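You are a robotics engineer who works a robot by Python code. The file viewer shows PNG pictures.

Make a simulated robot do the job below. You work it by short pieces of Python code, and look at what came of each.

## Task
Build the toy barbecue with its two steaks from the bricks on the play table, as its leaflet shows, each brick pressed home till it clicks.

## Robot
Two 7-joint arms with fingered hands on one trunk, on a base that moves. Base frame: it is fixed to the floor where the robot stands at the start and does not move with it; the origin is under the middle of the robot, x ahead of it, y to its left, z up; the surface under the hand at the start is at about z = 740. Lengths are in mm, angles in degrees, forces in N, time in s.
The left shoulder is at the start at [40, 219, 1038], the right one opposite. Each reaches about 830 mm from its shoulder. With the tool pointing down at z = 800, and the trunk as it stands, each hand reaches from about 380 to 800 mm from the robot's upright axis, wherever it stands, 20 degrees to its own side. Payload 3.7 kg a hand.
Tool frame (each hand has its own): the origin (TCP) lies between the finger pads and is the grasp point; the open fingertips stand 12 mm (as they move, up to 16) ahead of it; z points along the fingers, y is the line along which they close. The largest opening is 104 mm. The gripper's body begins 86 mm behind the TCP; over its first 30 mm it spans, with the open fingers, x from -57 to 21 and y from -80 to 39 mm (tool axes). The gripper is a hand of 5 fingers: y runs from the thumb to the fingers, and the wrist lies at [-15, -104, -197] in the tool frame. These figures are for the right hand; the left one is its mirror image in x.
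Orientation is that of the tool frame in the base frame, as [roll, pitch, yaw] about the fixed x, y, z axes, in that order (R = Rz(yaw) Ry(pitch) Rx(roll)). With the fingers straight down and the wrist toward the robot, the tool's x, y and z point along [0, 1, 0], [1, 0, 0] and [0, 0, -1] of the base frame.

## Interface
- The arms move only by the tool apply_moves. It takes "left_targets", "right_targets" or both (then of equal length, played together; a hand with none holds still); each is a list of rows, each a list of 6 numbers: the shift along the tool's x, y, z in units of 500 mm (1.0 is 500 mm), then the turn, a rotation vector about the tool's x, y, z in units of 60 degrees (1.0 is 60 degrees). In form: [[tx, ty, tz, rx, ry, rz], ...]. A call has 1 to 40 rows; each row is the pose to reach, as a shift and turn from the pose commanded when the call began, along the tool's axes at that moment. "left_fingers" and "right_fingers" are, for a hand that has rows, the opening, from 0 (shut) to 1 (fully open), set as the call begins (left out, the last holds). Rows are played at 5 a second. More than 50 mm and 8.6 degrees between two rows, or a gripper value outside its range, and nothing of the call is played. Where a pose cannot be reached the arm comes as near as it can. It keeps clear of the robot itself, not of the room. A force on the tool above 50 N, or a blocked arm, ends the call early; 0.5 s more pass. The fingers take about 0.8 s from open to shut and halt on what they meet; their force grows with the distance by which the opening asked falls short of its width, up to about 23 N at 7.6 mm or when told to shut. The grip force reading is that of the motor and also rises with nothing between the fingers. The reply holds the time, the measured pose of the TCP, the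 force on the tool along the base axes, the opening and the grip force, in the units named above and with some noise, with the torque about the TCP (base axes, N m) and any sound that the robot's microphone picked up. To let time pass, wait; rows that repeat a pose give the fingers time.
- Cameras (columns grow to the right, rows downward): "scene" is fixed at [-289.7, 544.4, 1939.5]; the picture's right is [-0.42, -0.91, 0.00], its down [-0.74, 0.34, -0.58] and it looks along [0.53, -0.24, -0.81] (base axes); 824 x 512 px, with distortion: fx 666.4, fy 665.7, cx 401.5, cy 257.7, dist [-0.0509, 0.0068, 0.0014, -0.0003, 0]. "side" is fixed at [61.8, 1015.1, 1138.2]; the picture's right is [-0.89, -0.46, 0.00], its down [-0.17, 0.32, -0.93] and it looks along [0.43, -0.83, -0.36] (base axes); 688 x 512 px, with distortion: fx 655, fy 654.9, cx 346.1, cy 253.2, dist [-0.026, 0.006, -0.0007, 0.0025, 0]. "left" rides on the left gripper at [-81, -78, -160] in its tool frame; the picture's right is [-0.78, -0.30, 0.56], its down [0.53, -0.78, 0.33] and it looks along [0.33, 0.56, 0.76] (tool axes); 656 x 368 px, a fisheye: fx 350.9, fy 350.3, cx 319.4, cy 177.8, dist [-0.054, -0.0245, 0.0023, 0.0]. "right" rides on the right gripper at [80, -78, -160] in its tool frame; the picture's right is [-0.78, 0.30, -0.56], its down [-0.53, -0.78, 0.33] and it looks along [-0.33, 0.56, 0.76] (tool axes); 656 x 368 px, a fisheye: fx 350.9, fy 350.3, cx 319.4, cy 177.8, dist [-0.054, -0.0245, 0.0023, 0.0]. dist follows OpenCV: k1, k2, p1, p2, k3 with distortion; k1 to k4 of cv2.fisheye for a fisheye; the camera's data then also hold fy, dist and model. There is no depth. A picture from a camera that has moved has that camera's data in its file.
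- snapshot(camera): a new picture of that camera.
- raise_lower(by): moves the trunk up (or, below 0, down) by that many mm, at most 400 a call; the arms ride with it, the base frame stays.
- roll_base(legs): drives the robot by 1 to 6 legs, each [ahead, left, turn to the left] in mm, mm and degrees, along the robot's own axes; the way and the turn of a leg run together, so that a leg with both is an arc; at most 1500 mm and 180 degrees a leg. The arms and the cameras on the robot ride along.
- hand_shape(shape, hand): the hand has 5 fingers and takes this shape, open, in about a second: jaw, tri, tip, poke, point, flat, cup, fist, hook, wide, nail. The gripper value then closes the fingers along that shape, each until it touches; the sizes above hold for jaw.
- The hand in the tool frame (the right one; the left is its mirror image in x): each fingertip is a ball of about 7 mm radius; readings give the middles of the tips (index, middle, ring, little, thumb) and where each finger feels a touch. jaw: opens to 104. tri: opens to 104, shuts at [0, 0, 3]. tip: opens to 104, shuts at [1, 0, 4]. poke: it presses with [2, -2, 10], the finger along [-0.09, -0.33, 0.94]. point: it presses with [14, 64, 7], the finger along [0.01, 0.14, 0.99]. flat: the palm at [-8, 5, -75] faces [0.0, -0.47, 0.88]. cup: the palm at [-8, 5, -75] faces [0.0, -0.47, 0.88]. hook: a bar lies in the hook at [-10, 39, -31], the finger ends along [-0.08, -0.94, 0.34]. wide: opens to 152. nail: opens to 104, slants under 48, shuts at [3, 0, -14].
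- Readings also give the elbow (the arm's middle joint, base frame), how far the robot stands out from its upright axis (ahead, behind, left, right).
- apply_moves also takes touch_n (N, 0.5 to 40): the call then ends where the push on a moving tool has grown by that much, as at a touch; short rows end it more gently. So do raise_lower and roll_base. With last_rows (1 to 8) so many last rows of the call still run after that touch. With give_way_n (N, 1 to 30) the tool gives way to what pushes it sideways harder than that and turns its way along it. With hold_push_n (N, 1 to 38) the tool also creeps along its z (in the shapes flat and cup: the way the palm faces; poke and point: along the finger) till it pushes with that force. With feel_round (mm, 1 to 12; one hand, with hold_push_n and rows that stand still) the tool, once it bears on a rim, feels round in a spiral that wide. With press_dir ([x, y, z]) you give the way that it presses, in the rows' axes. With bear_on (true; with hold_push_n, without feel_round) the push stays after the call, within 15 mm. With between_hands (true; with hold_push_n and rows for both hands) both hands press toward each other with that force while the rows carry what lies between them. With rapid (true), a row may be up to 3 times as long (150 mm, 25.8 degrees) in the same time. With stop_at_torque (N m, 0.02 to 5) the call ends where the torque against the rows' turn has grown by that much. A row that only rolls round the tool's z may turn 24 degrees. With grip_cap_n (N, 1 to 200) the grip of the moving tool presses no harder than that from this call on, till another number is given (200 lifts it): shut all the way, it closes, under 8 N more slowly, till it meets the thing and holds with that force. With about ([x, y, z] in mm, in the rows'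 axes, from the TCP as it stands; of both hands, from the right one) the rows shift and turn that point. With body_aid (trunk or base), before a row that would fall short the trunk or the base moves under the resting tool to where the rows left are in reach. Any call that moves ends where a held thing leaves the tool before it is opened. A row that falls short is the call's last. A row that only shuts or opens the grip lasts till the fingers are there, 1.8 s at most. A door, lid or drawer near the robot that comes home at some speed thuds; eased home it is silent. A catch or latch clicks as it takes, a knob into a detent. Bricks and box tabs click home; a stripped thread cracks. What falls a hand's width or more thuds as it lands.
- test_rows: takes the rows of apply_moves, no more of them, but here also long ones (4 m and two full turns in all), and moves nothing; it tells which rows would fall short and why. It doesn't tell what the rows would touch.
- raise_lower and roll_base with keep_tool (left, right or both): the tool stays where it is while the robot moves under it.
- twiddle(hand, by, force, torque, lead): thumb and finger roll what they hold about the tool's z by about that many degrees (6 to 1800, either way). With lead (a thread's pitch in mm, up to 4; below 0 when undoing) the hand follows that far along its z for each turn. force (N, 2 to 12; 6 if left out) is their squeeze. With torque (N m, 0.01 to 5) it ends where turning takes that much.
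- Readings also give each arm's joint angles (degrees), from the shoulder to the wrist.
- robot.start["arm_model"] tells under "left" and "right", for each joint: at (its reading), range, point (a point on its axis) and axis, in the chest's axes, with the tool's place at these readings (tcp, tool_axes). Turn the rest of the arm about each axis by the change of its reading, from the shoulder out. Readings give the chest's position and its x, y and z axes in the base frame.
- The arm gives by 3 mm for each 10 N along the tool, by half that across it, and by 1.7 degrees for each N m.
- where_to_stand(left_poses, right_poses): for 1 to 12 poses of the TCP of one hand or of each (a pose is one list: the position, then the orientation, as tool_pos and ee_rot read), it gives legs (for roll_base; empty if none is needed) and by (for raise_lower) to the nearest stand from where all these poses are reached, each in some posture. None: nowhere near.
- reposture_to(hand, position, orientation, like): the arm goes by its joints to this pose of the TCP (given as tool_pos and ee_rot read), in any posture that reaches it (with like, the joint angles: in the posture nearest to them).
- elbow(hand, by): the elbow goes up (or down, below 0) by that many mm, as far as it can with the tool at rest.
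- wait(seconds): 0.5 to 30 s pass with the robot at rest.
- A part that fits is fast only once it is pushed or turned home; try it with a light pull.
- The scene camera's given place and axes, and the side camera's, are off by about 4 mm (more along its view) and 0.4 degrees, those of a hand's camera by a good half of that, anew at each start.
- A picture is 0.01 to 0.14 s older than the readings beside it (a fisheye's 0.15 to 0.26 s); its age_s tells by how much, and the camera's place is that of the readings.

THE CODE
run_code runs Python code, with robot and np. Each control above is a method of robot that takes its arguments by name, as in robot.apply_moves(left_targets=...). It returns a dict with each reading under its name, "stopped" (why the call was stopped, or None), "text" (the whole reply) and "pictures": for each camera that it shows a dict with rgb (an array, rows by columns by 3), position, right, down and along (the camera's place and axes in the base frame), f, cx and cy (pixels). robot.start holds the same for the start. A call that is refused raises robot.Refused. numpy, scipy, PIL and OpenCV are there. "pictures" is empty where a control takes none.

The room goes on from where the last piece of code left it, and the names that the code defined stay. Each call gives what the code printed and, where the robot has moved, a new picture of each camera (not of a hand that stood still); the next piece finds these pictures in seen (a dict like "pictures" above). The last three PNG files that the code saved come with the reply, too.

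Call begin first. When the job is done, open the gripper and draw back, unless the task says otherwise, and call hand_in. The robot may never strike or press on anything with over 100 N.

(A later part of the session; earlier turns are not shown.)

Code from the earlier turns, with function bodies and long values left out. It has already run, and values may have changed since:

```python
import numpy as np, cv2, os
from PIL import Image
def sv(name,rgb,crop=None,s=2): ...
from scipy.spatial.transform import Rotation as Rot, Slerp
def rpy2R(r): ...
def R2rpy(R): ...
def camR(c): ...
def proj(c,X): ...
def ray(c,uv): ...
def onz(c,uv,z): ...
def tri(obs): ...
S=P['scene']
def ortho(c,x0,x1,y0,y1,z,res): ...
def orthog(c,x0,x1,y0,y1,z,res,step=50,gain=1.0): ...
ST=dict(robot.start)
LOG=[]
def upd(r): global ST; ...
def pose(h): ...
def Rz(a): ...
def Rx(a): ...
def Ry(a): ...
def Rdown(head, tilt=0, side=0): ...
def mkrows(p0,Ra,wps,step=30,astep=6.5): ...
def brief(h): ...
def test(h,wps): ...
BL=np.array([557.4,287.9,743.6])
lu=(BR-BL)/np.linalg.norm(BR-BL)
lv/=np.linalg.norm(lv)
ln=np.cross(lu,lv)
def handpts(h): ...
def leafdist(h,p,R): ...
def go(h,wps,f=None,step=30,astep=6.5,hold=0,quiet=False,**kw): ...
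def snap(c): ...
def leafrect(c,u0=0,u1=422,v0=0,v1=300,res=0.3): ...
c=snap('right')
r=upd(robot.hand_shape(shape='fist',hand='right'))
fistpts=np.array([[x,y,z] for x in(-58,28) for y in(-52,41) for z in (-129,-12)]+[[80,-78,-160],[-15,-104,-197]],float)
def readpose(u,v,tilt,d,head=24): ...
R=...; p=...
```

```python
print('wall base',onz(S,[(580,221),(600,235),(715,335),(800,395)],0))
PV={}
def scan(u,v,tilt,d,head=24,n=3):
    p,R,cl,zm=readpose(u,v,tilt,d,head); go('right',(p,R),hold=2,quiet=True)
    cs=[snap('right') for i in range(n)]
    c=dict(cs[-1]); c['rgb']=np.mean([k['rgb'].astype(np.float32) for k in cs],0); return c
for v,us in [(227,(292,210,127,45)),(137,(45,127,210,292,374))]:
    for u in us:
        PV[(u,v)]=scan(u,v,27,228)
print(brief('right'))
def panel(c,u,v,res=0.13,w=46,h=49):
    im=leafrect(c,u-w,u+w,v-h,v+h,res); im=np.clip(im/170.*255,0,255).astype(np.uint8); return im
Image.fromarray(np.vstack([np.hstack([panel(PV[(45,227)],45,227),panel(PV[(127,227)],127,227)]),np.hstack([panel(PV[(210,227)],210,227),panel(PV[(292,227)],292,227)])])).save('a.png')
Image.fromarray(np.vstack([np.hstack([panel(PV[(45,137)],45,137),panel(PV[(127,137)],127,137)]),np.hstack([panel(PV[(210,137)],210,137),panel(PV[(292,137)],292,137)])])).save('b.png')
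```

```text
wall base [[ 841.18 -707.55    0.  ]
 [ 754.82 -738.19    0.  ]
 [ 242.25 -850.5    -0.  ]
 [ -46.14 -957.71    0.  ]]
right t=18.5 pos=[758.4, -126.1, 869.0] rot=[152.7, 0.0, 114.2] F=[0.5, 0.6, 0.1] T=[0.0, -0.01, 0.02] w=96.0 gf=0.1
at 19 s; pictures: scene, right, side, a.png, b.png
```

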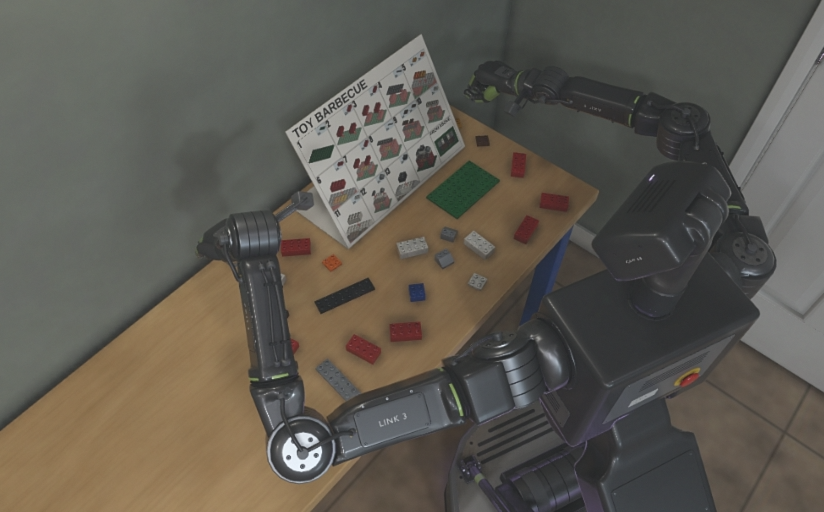

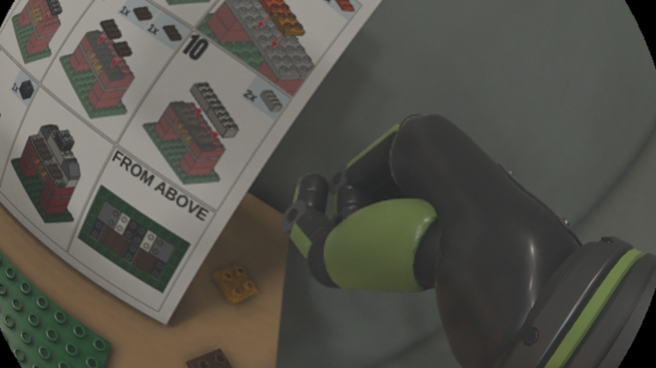

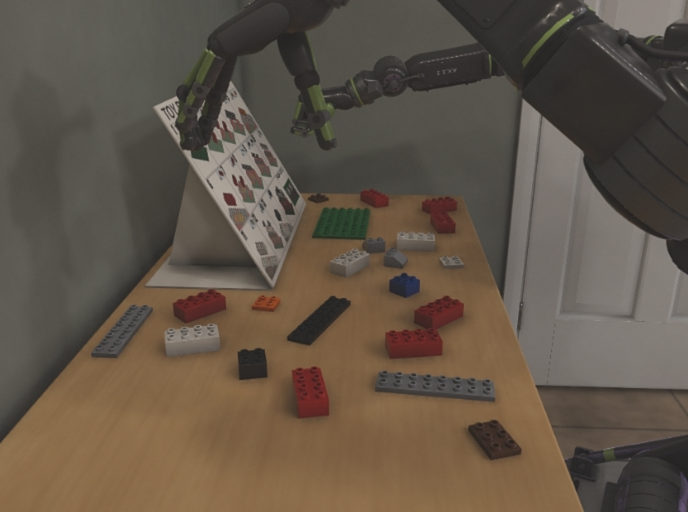

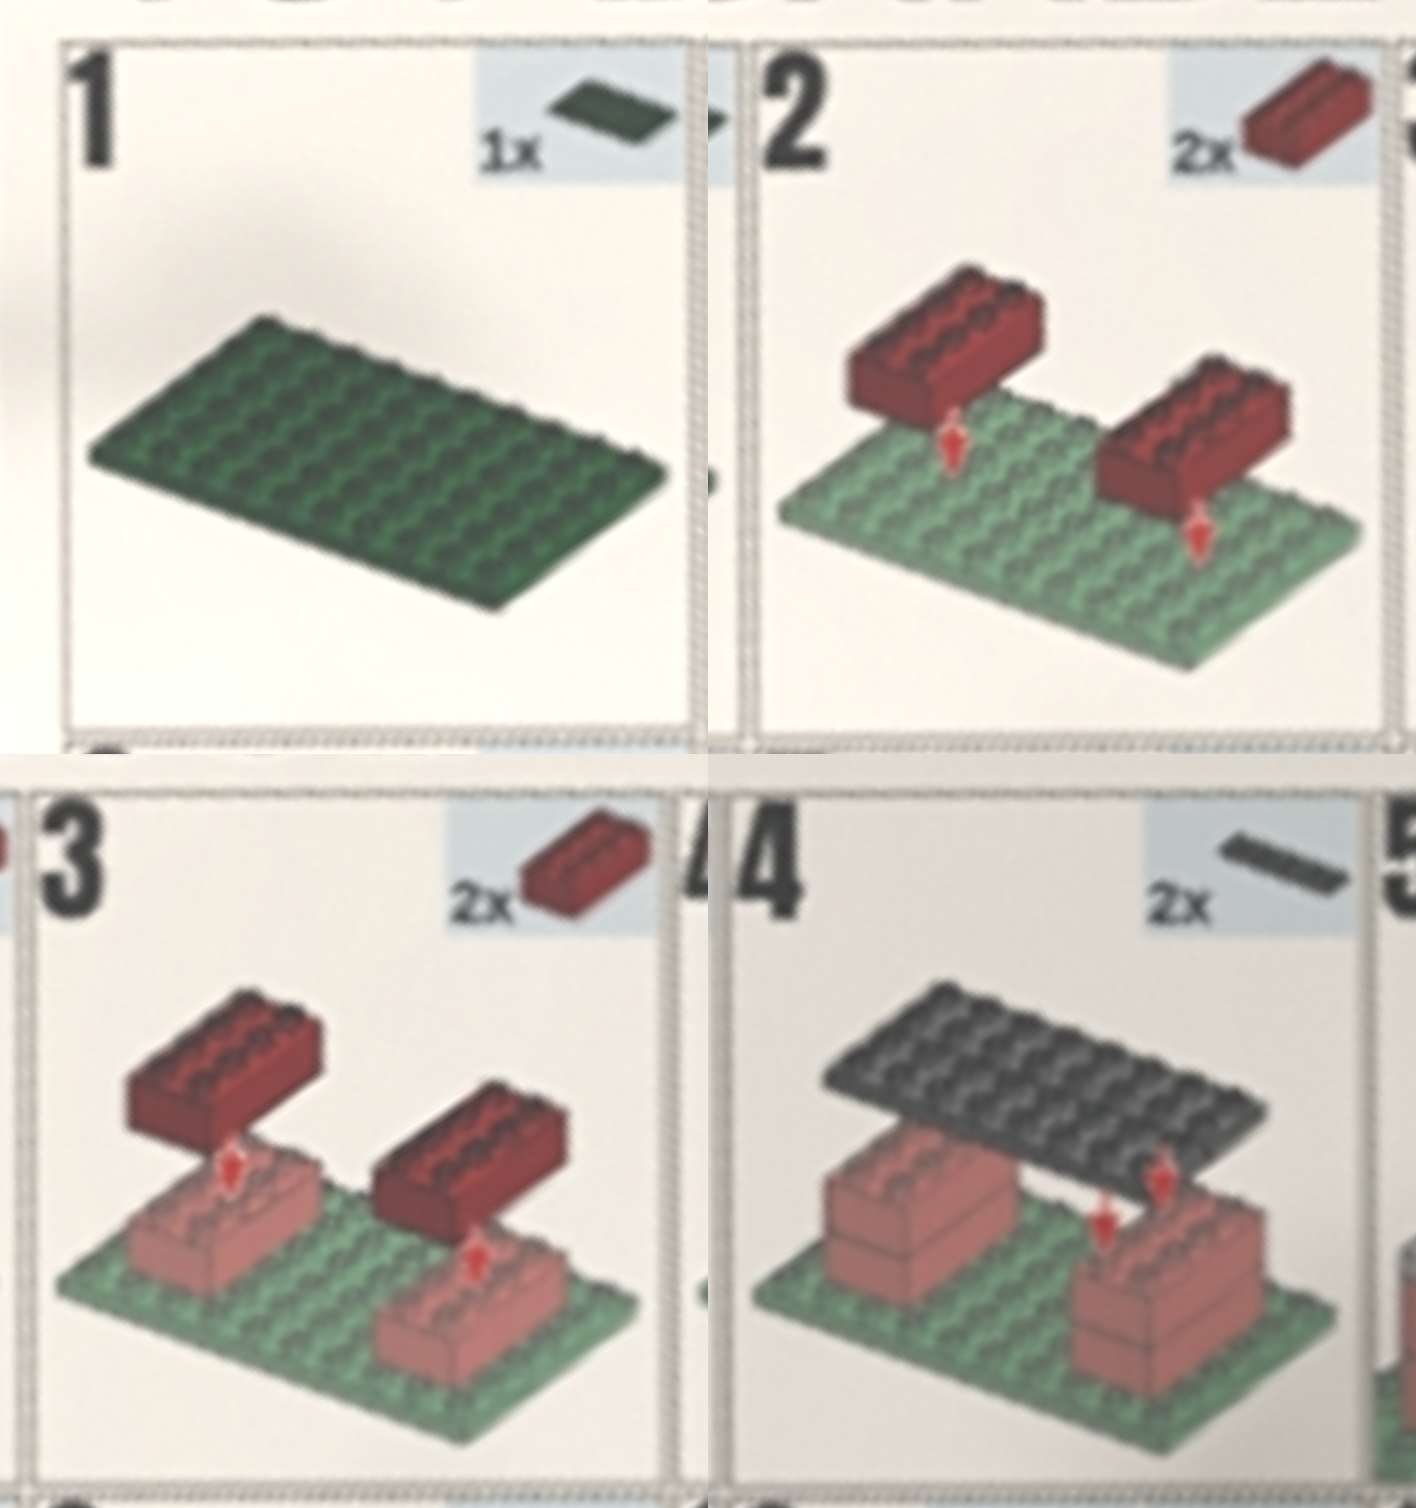

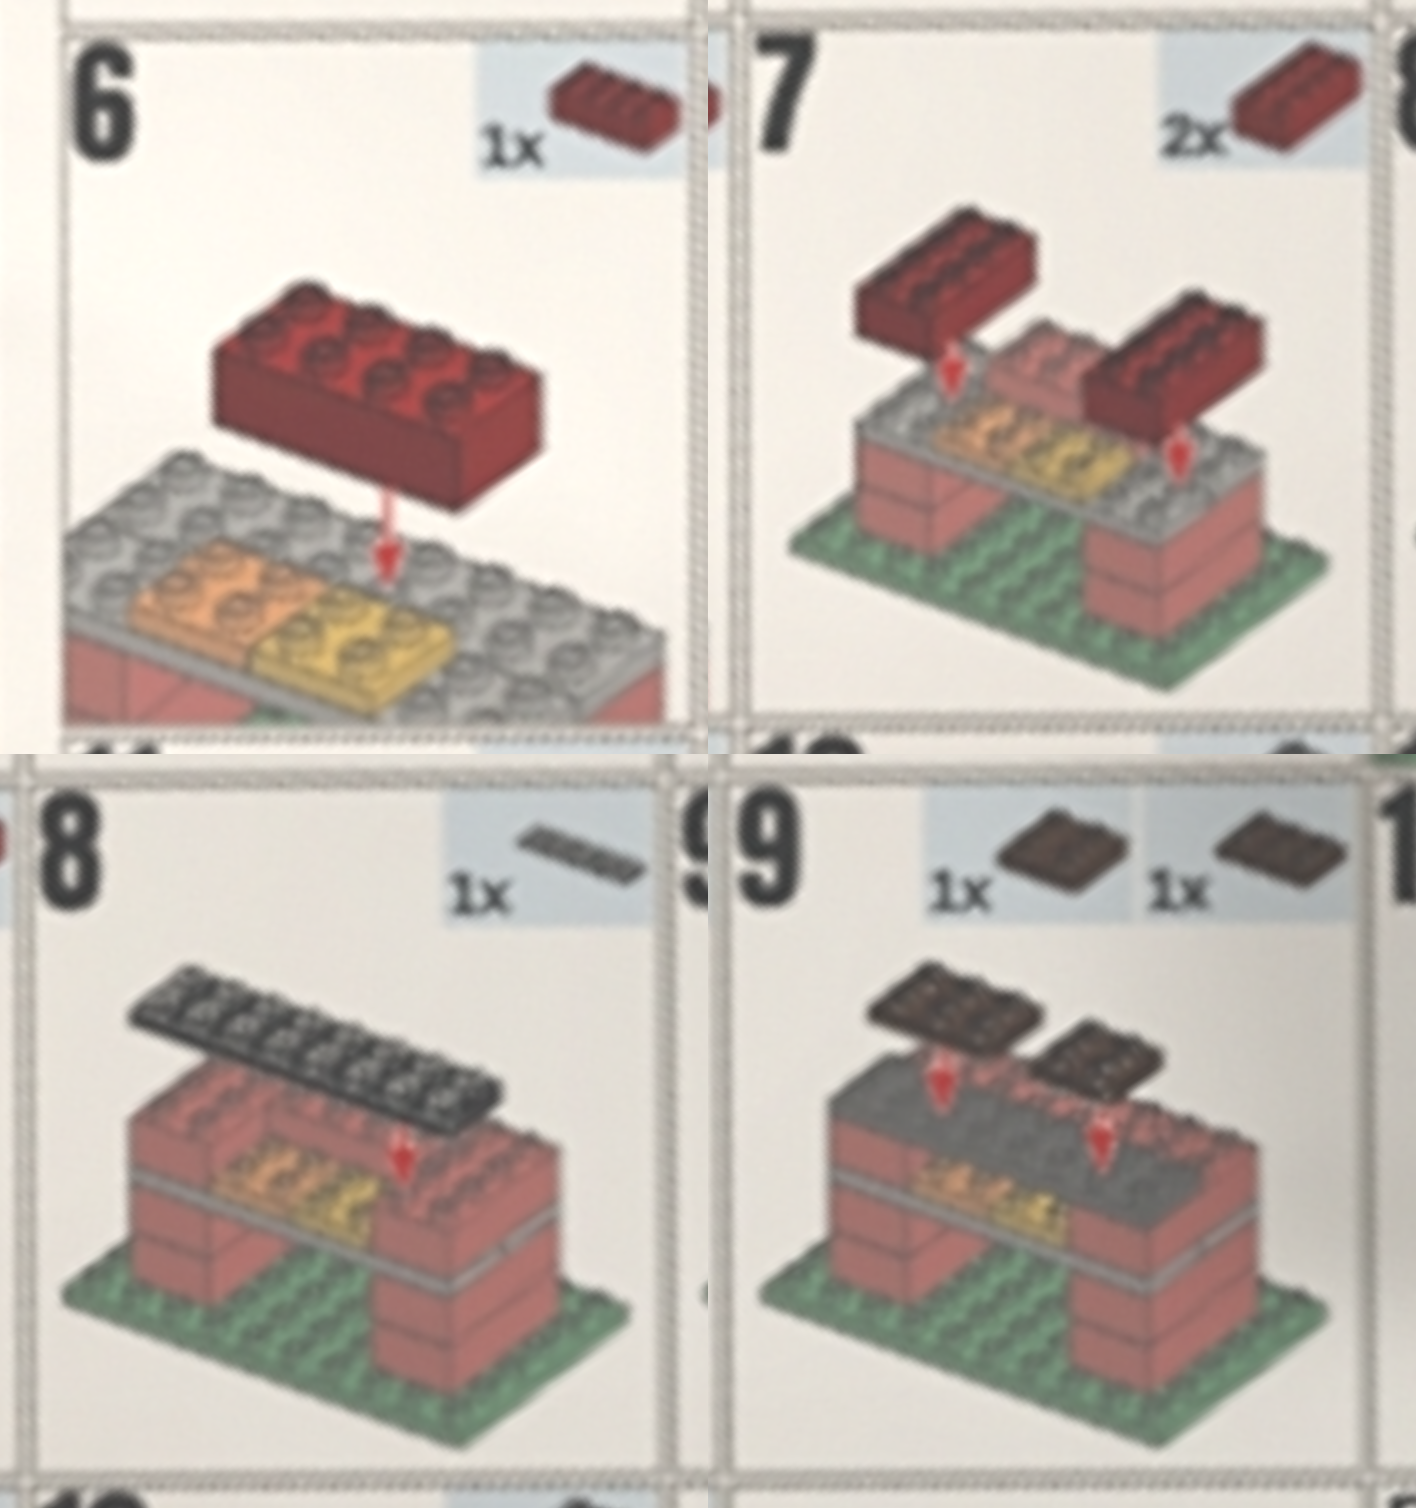

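```python
PV[(374,227)]=scan(345,205,22,228,head=18)
for u in (374,292,210,127,45):
    PV[(u,50)]=scan(u,60,12,232)
print(brief('right'))
def panel(c,u,v,res=0.13,w=46,h=49):
    im=leafrect(c,u-w,u+w,v-h,v+h,res); im=np.clip(im/np.percentile(im,90)*240,0,255).astype(np.uint8); return im
Image.fromarray(np.vstack([np.hstack([panel(PV[(374,227)],374,227),panel(PV[(374,137)],374,137)]),np.hstack([panel(PV[(45,50)],45,48),panel(PV[(127,50)],127,48)])])).save('a.png')
Image.fromarray(np.vstack([np.hstack([panel(PV[(210,50)],210,48),panel(PV[(292,50)],292,48)]),np.hstack([panel(PV[(374,50)],374,48),panel(PV[(374,137)],374,48)])])).save('b.png')
```

```text
right t=26.6 pos=[587.1, 159.6, 816.3] rot=[168.2, 0.3, 114.0] F=[0.1, 0.5, 0.2] T=[0.03, 0.0, 0.01] w=96.0 gf=0.0
at 27 s; pictures: scene, right, side, a.png, b.png
```

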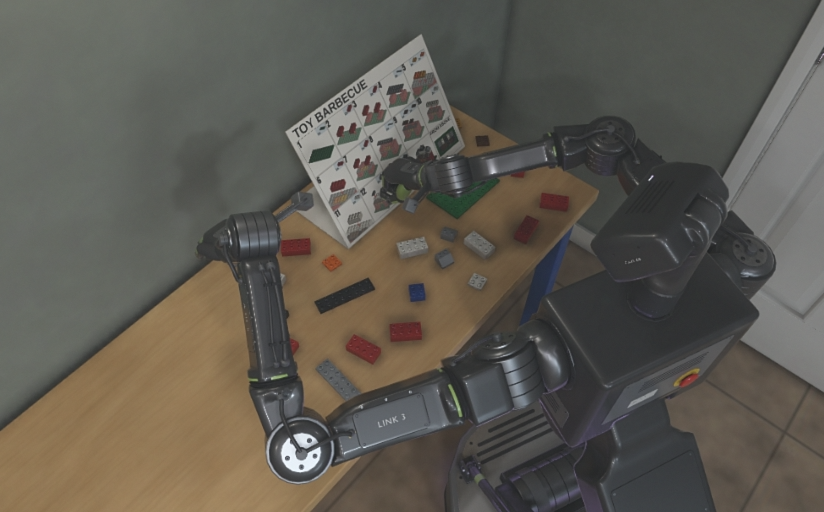

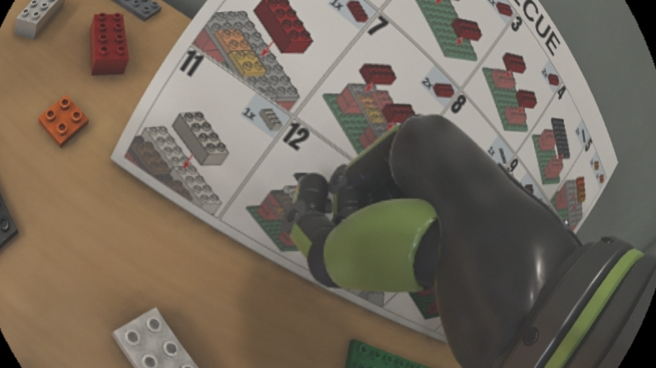

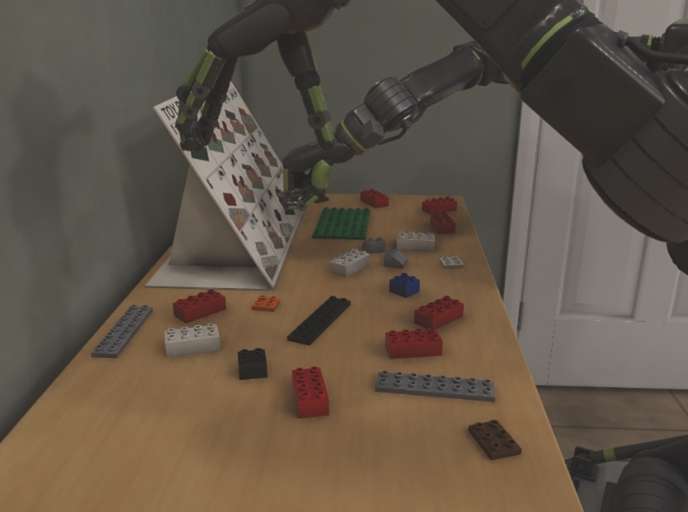

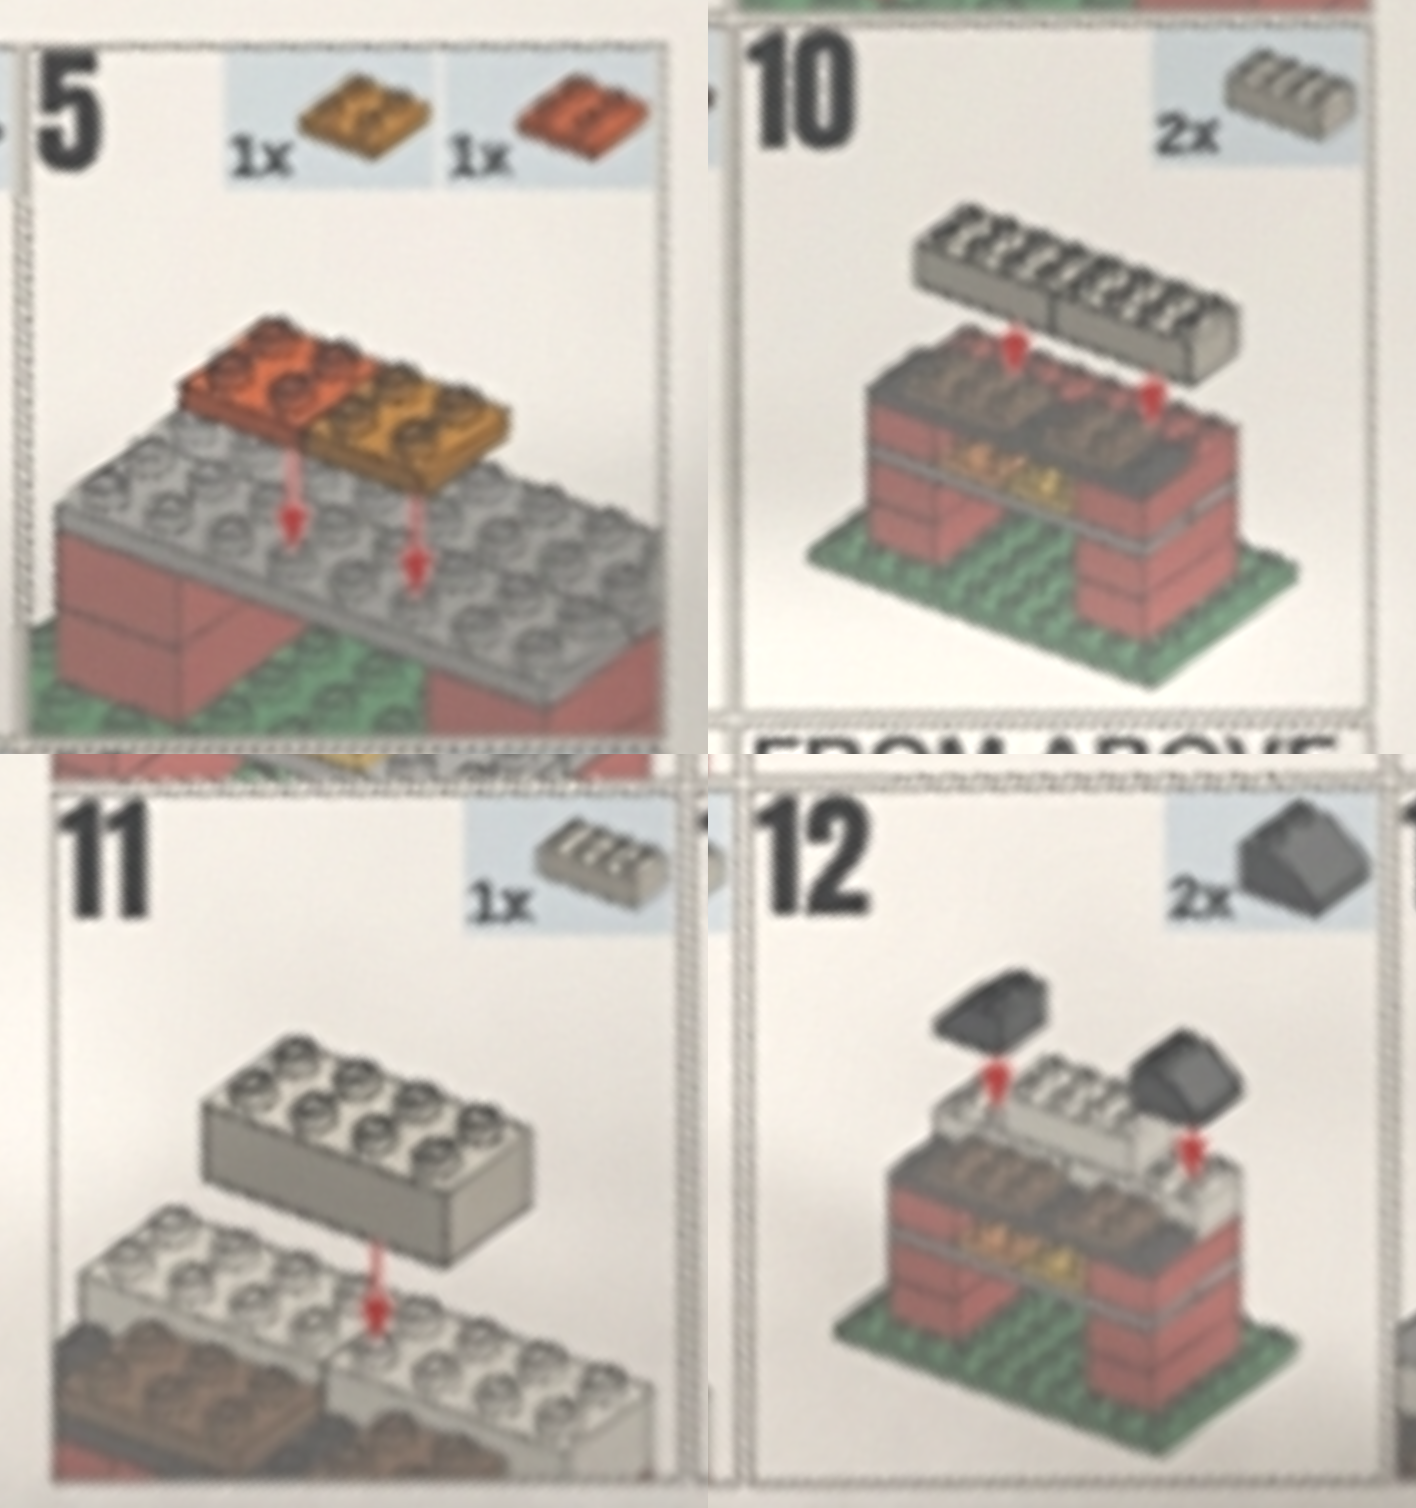

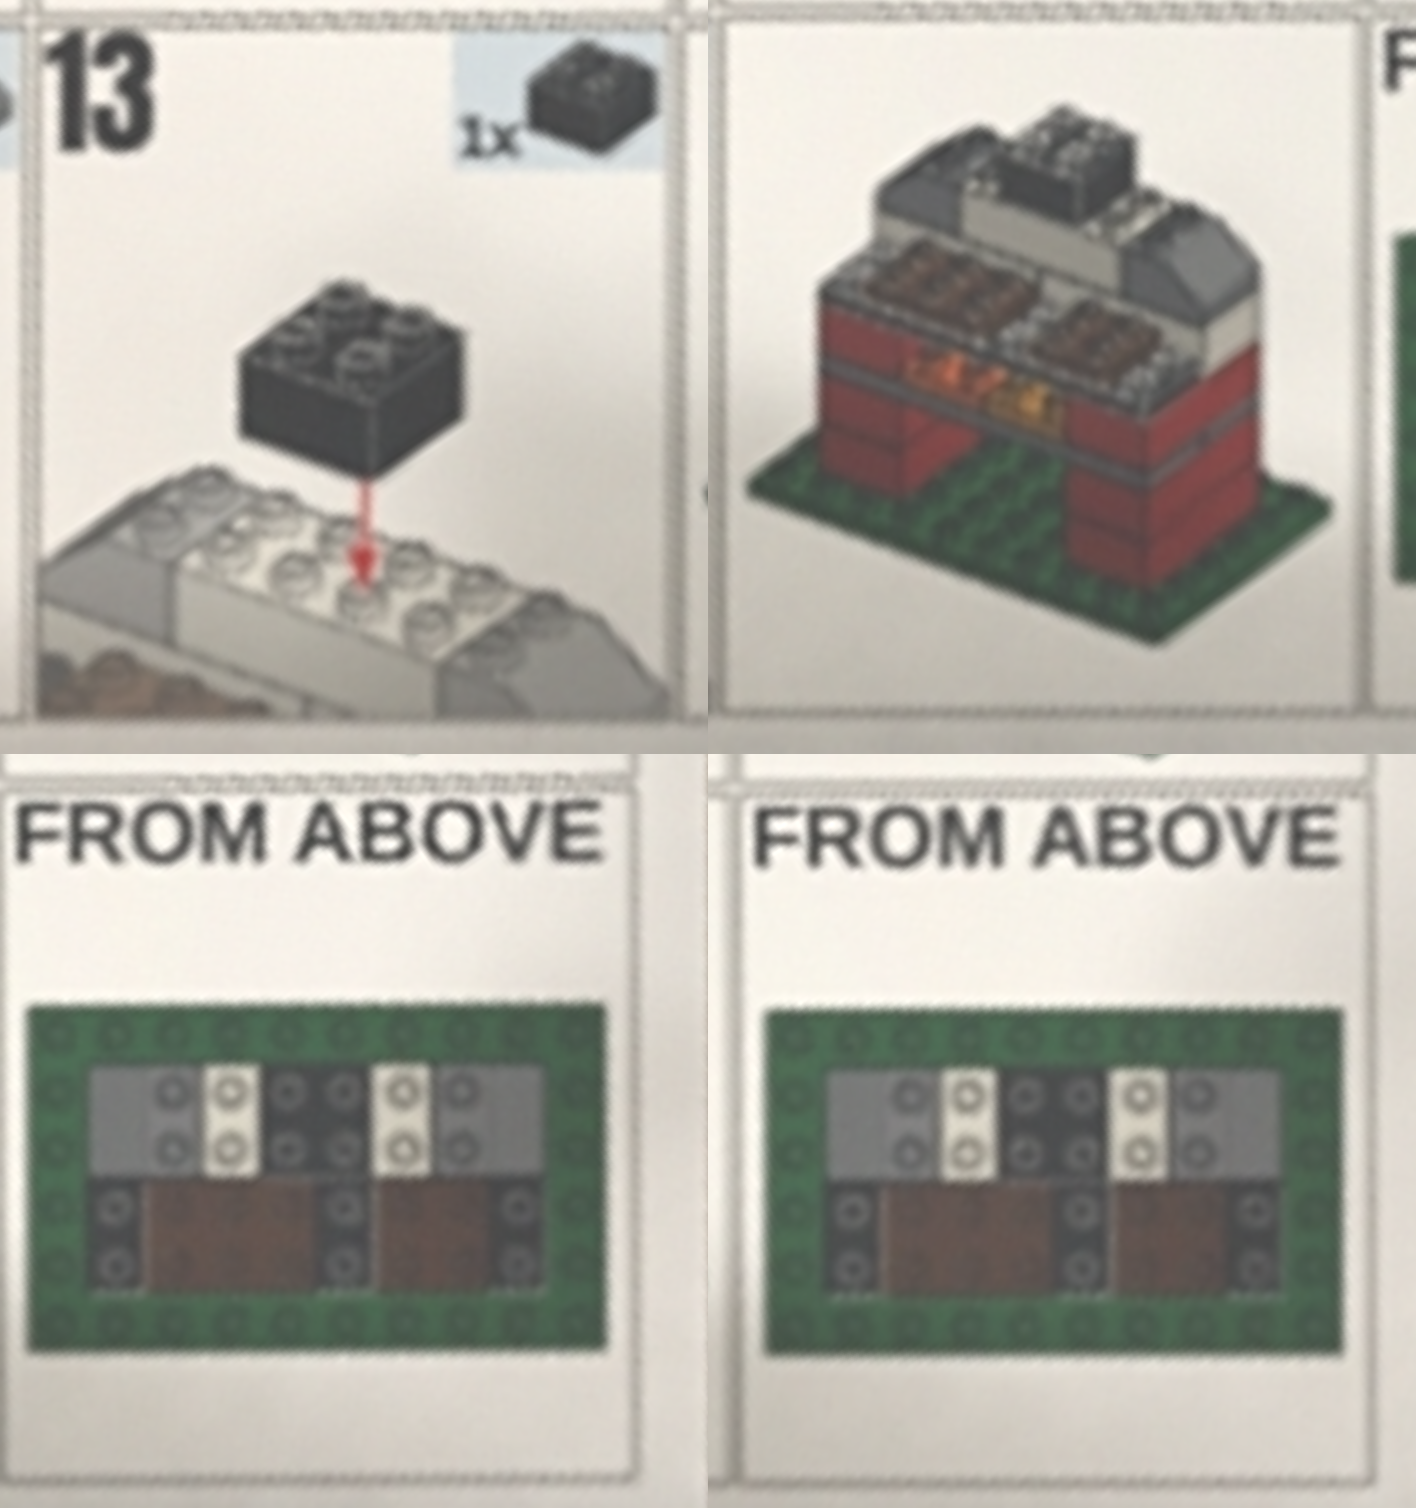

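```python
go('right',([540,40,900],Rdown(20,0)),hold=1)
r=upd(robot.hand_shape(shape='tri',hand='right')); print(r['right_fingertips'])
def look(h,n=3):
    cs=[];ps=[];rs=[]
    for i in range(n):
        cs.append(snap(h)); ps.append(ST[h+'_tool_pos']); rs.append(rpy2R(ST[h+'_ee_rot']))
    c=dict(cs[-1]); c['rgb']=np.mean([k['rgb'].astype(np.float32) for k in cs],0)
    c['tp']=np.mean(ps,0); c['tR']=Rot.from_matrix(rs).mean().as_matrix(); c['ps']=np.array(ps); c['hand']=h
    c['cpos']=np.array([k['position'] for k in cs]); c['tips']=np.array(ST[h+'_fingertips']); c['base']=ST['robot x, y, heading']
    c['pos0']=c['position']; c['R0']=camR(c)
    return c
CAL=[]
for p,hd in [([560,-60,850],20),([570,-90,830],-10),([590,-110,830],-45),([560,-120,850],-70),([520,-40,860],0)]:
    p=np.array(p,float);R=Rdown(hd)
    print(leafdist('right',p,R)[:,2].min())
    r=go('right',(p,R),hold=3); c=look('right'); CAL.append(c)
    print(c['ps'],c['tR'].T@(c['position']-c['tp']),(c['tR'].T@camR(c)).T.ravel())
sv('a.png',CAL[1]['rgb'],None,2); sv('b.png',CAL[3]['rgb'],None,2)
```

```text
right t=28.3 pos=[538.6, 40.5, 901.5] rot=[179.9, -0.2, 110.0] F=[0.5, 0.0, 0.3] T=[0.0, -0.01, -0.02] w=96.0 gf=0.1 | stop: None
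[[8.9, 54.3, 4.2], [-9.6, 55.1, 4.8], [-24.9, -7.8, -55.7], [-35.9, -8.5, -63.5], [2.0, -55.2, 3.4]]
112.63259726020935
right t=31.0 pos=[560.7, -61.2, 848.7] rot=[179.8, -0.1, 110.0] F=[-0.4, -0.9, -0.1] T=[0.02, -0.01, 0.0] w=97.5 gf=0.1 | stop: None
[[560.7 -61.2 848.7]
 [560.7 -61.2 848.7]
 [560.7 -61.2 848.7]] [  81.38  -76.66 -161.23] [-0.78  0.3  -0.55 -0.53 -0.78  0.33 -0.33  0.55  0.76]
112.61210313080012
right t=34.4 pos=[571.3, -88.6, 831.9] rot=[-180.0, 0.1, 79.8] F=[0.3, -0.5, -0.2] T=[0.0, 0.02, -0.04] w=97.5 gf=0.1 | stop: None
[[571.3 -88.6 831.9]
 [571.3 -88.6 831.9]
 [571.3 -88.6 831.9]] [  80.14  -78.79 -158.04] [-0.77  0.3  -0.56 -0.54 -0.78  0.33 -0.33  0.56  0.76]
128.99672411867218
right t=38.0 pos=[588.3, -110.9, 829.1] rot=[179.9, 0.1, 45.0] F=[0.4, 0.0, -0.5] T=[-0.01, 0.0, 0.02] w=97.5 gf=0.0 | stop: None
[[ 588.3 -110.9  829.1]
 [ 588.3 -110.9  829.1]
 [ 588.3 -110.9  829.1]] [  80.4   -77.15 -159.68] [-0.78  0.3  -0.56 -0.54 -0.78  0.33 -0.33  0.56  0.76]
187.51044502001872
right t=41.2 pos=[560.4, -120.1, 850.8] rot=[-180.0, 0.2, 20.1] F=[-0.1, -0.6, -0.5] T=[-0.02, 0.0, 0.05] w=97.4 gf=0.1 | stop: None
[[ 560.4 -120.1  850.8]
 [ 560.4 -120.1  850.8]
 [ 560.4 -120.1  850.8]] [  81.03  -78.33 -159.48] [-0.78  0.3  -0.56 -0.53 -0.78  0.33 -0.33  0.56  0.76]
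145.2294473022509
right t=45.8 pos=[520.2, -39.6, 859.5] rot=[179.8, 0.1, 90.2] F=[0.0, 0.4, -0.2] T=[-0.02, 0.0, -0.01] w=97.4 gf=0.1 | stop: None
[[520.2 -39.6 859.5]
 [520.2 -39.6 859.5]
 [520.2 -39.6 859.5]] [  79.8   -78.16 -160.81] [-0.78  0.3  -0.56 -0.53 -0.78  0.33 -0.33  0.55  0.76]
at 48 s; pictures: scene, right, side, a.png, b.png
```

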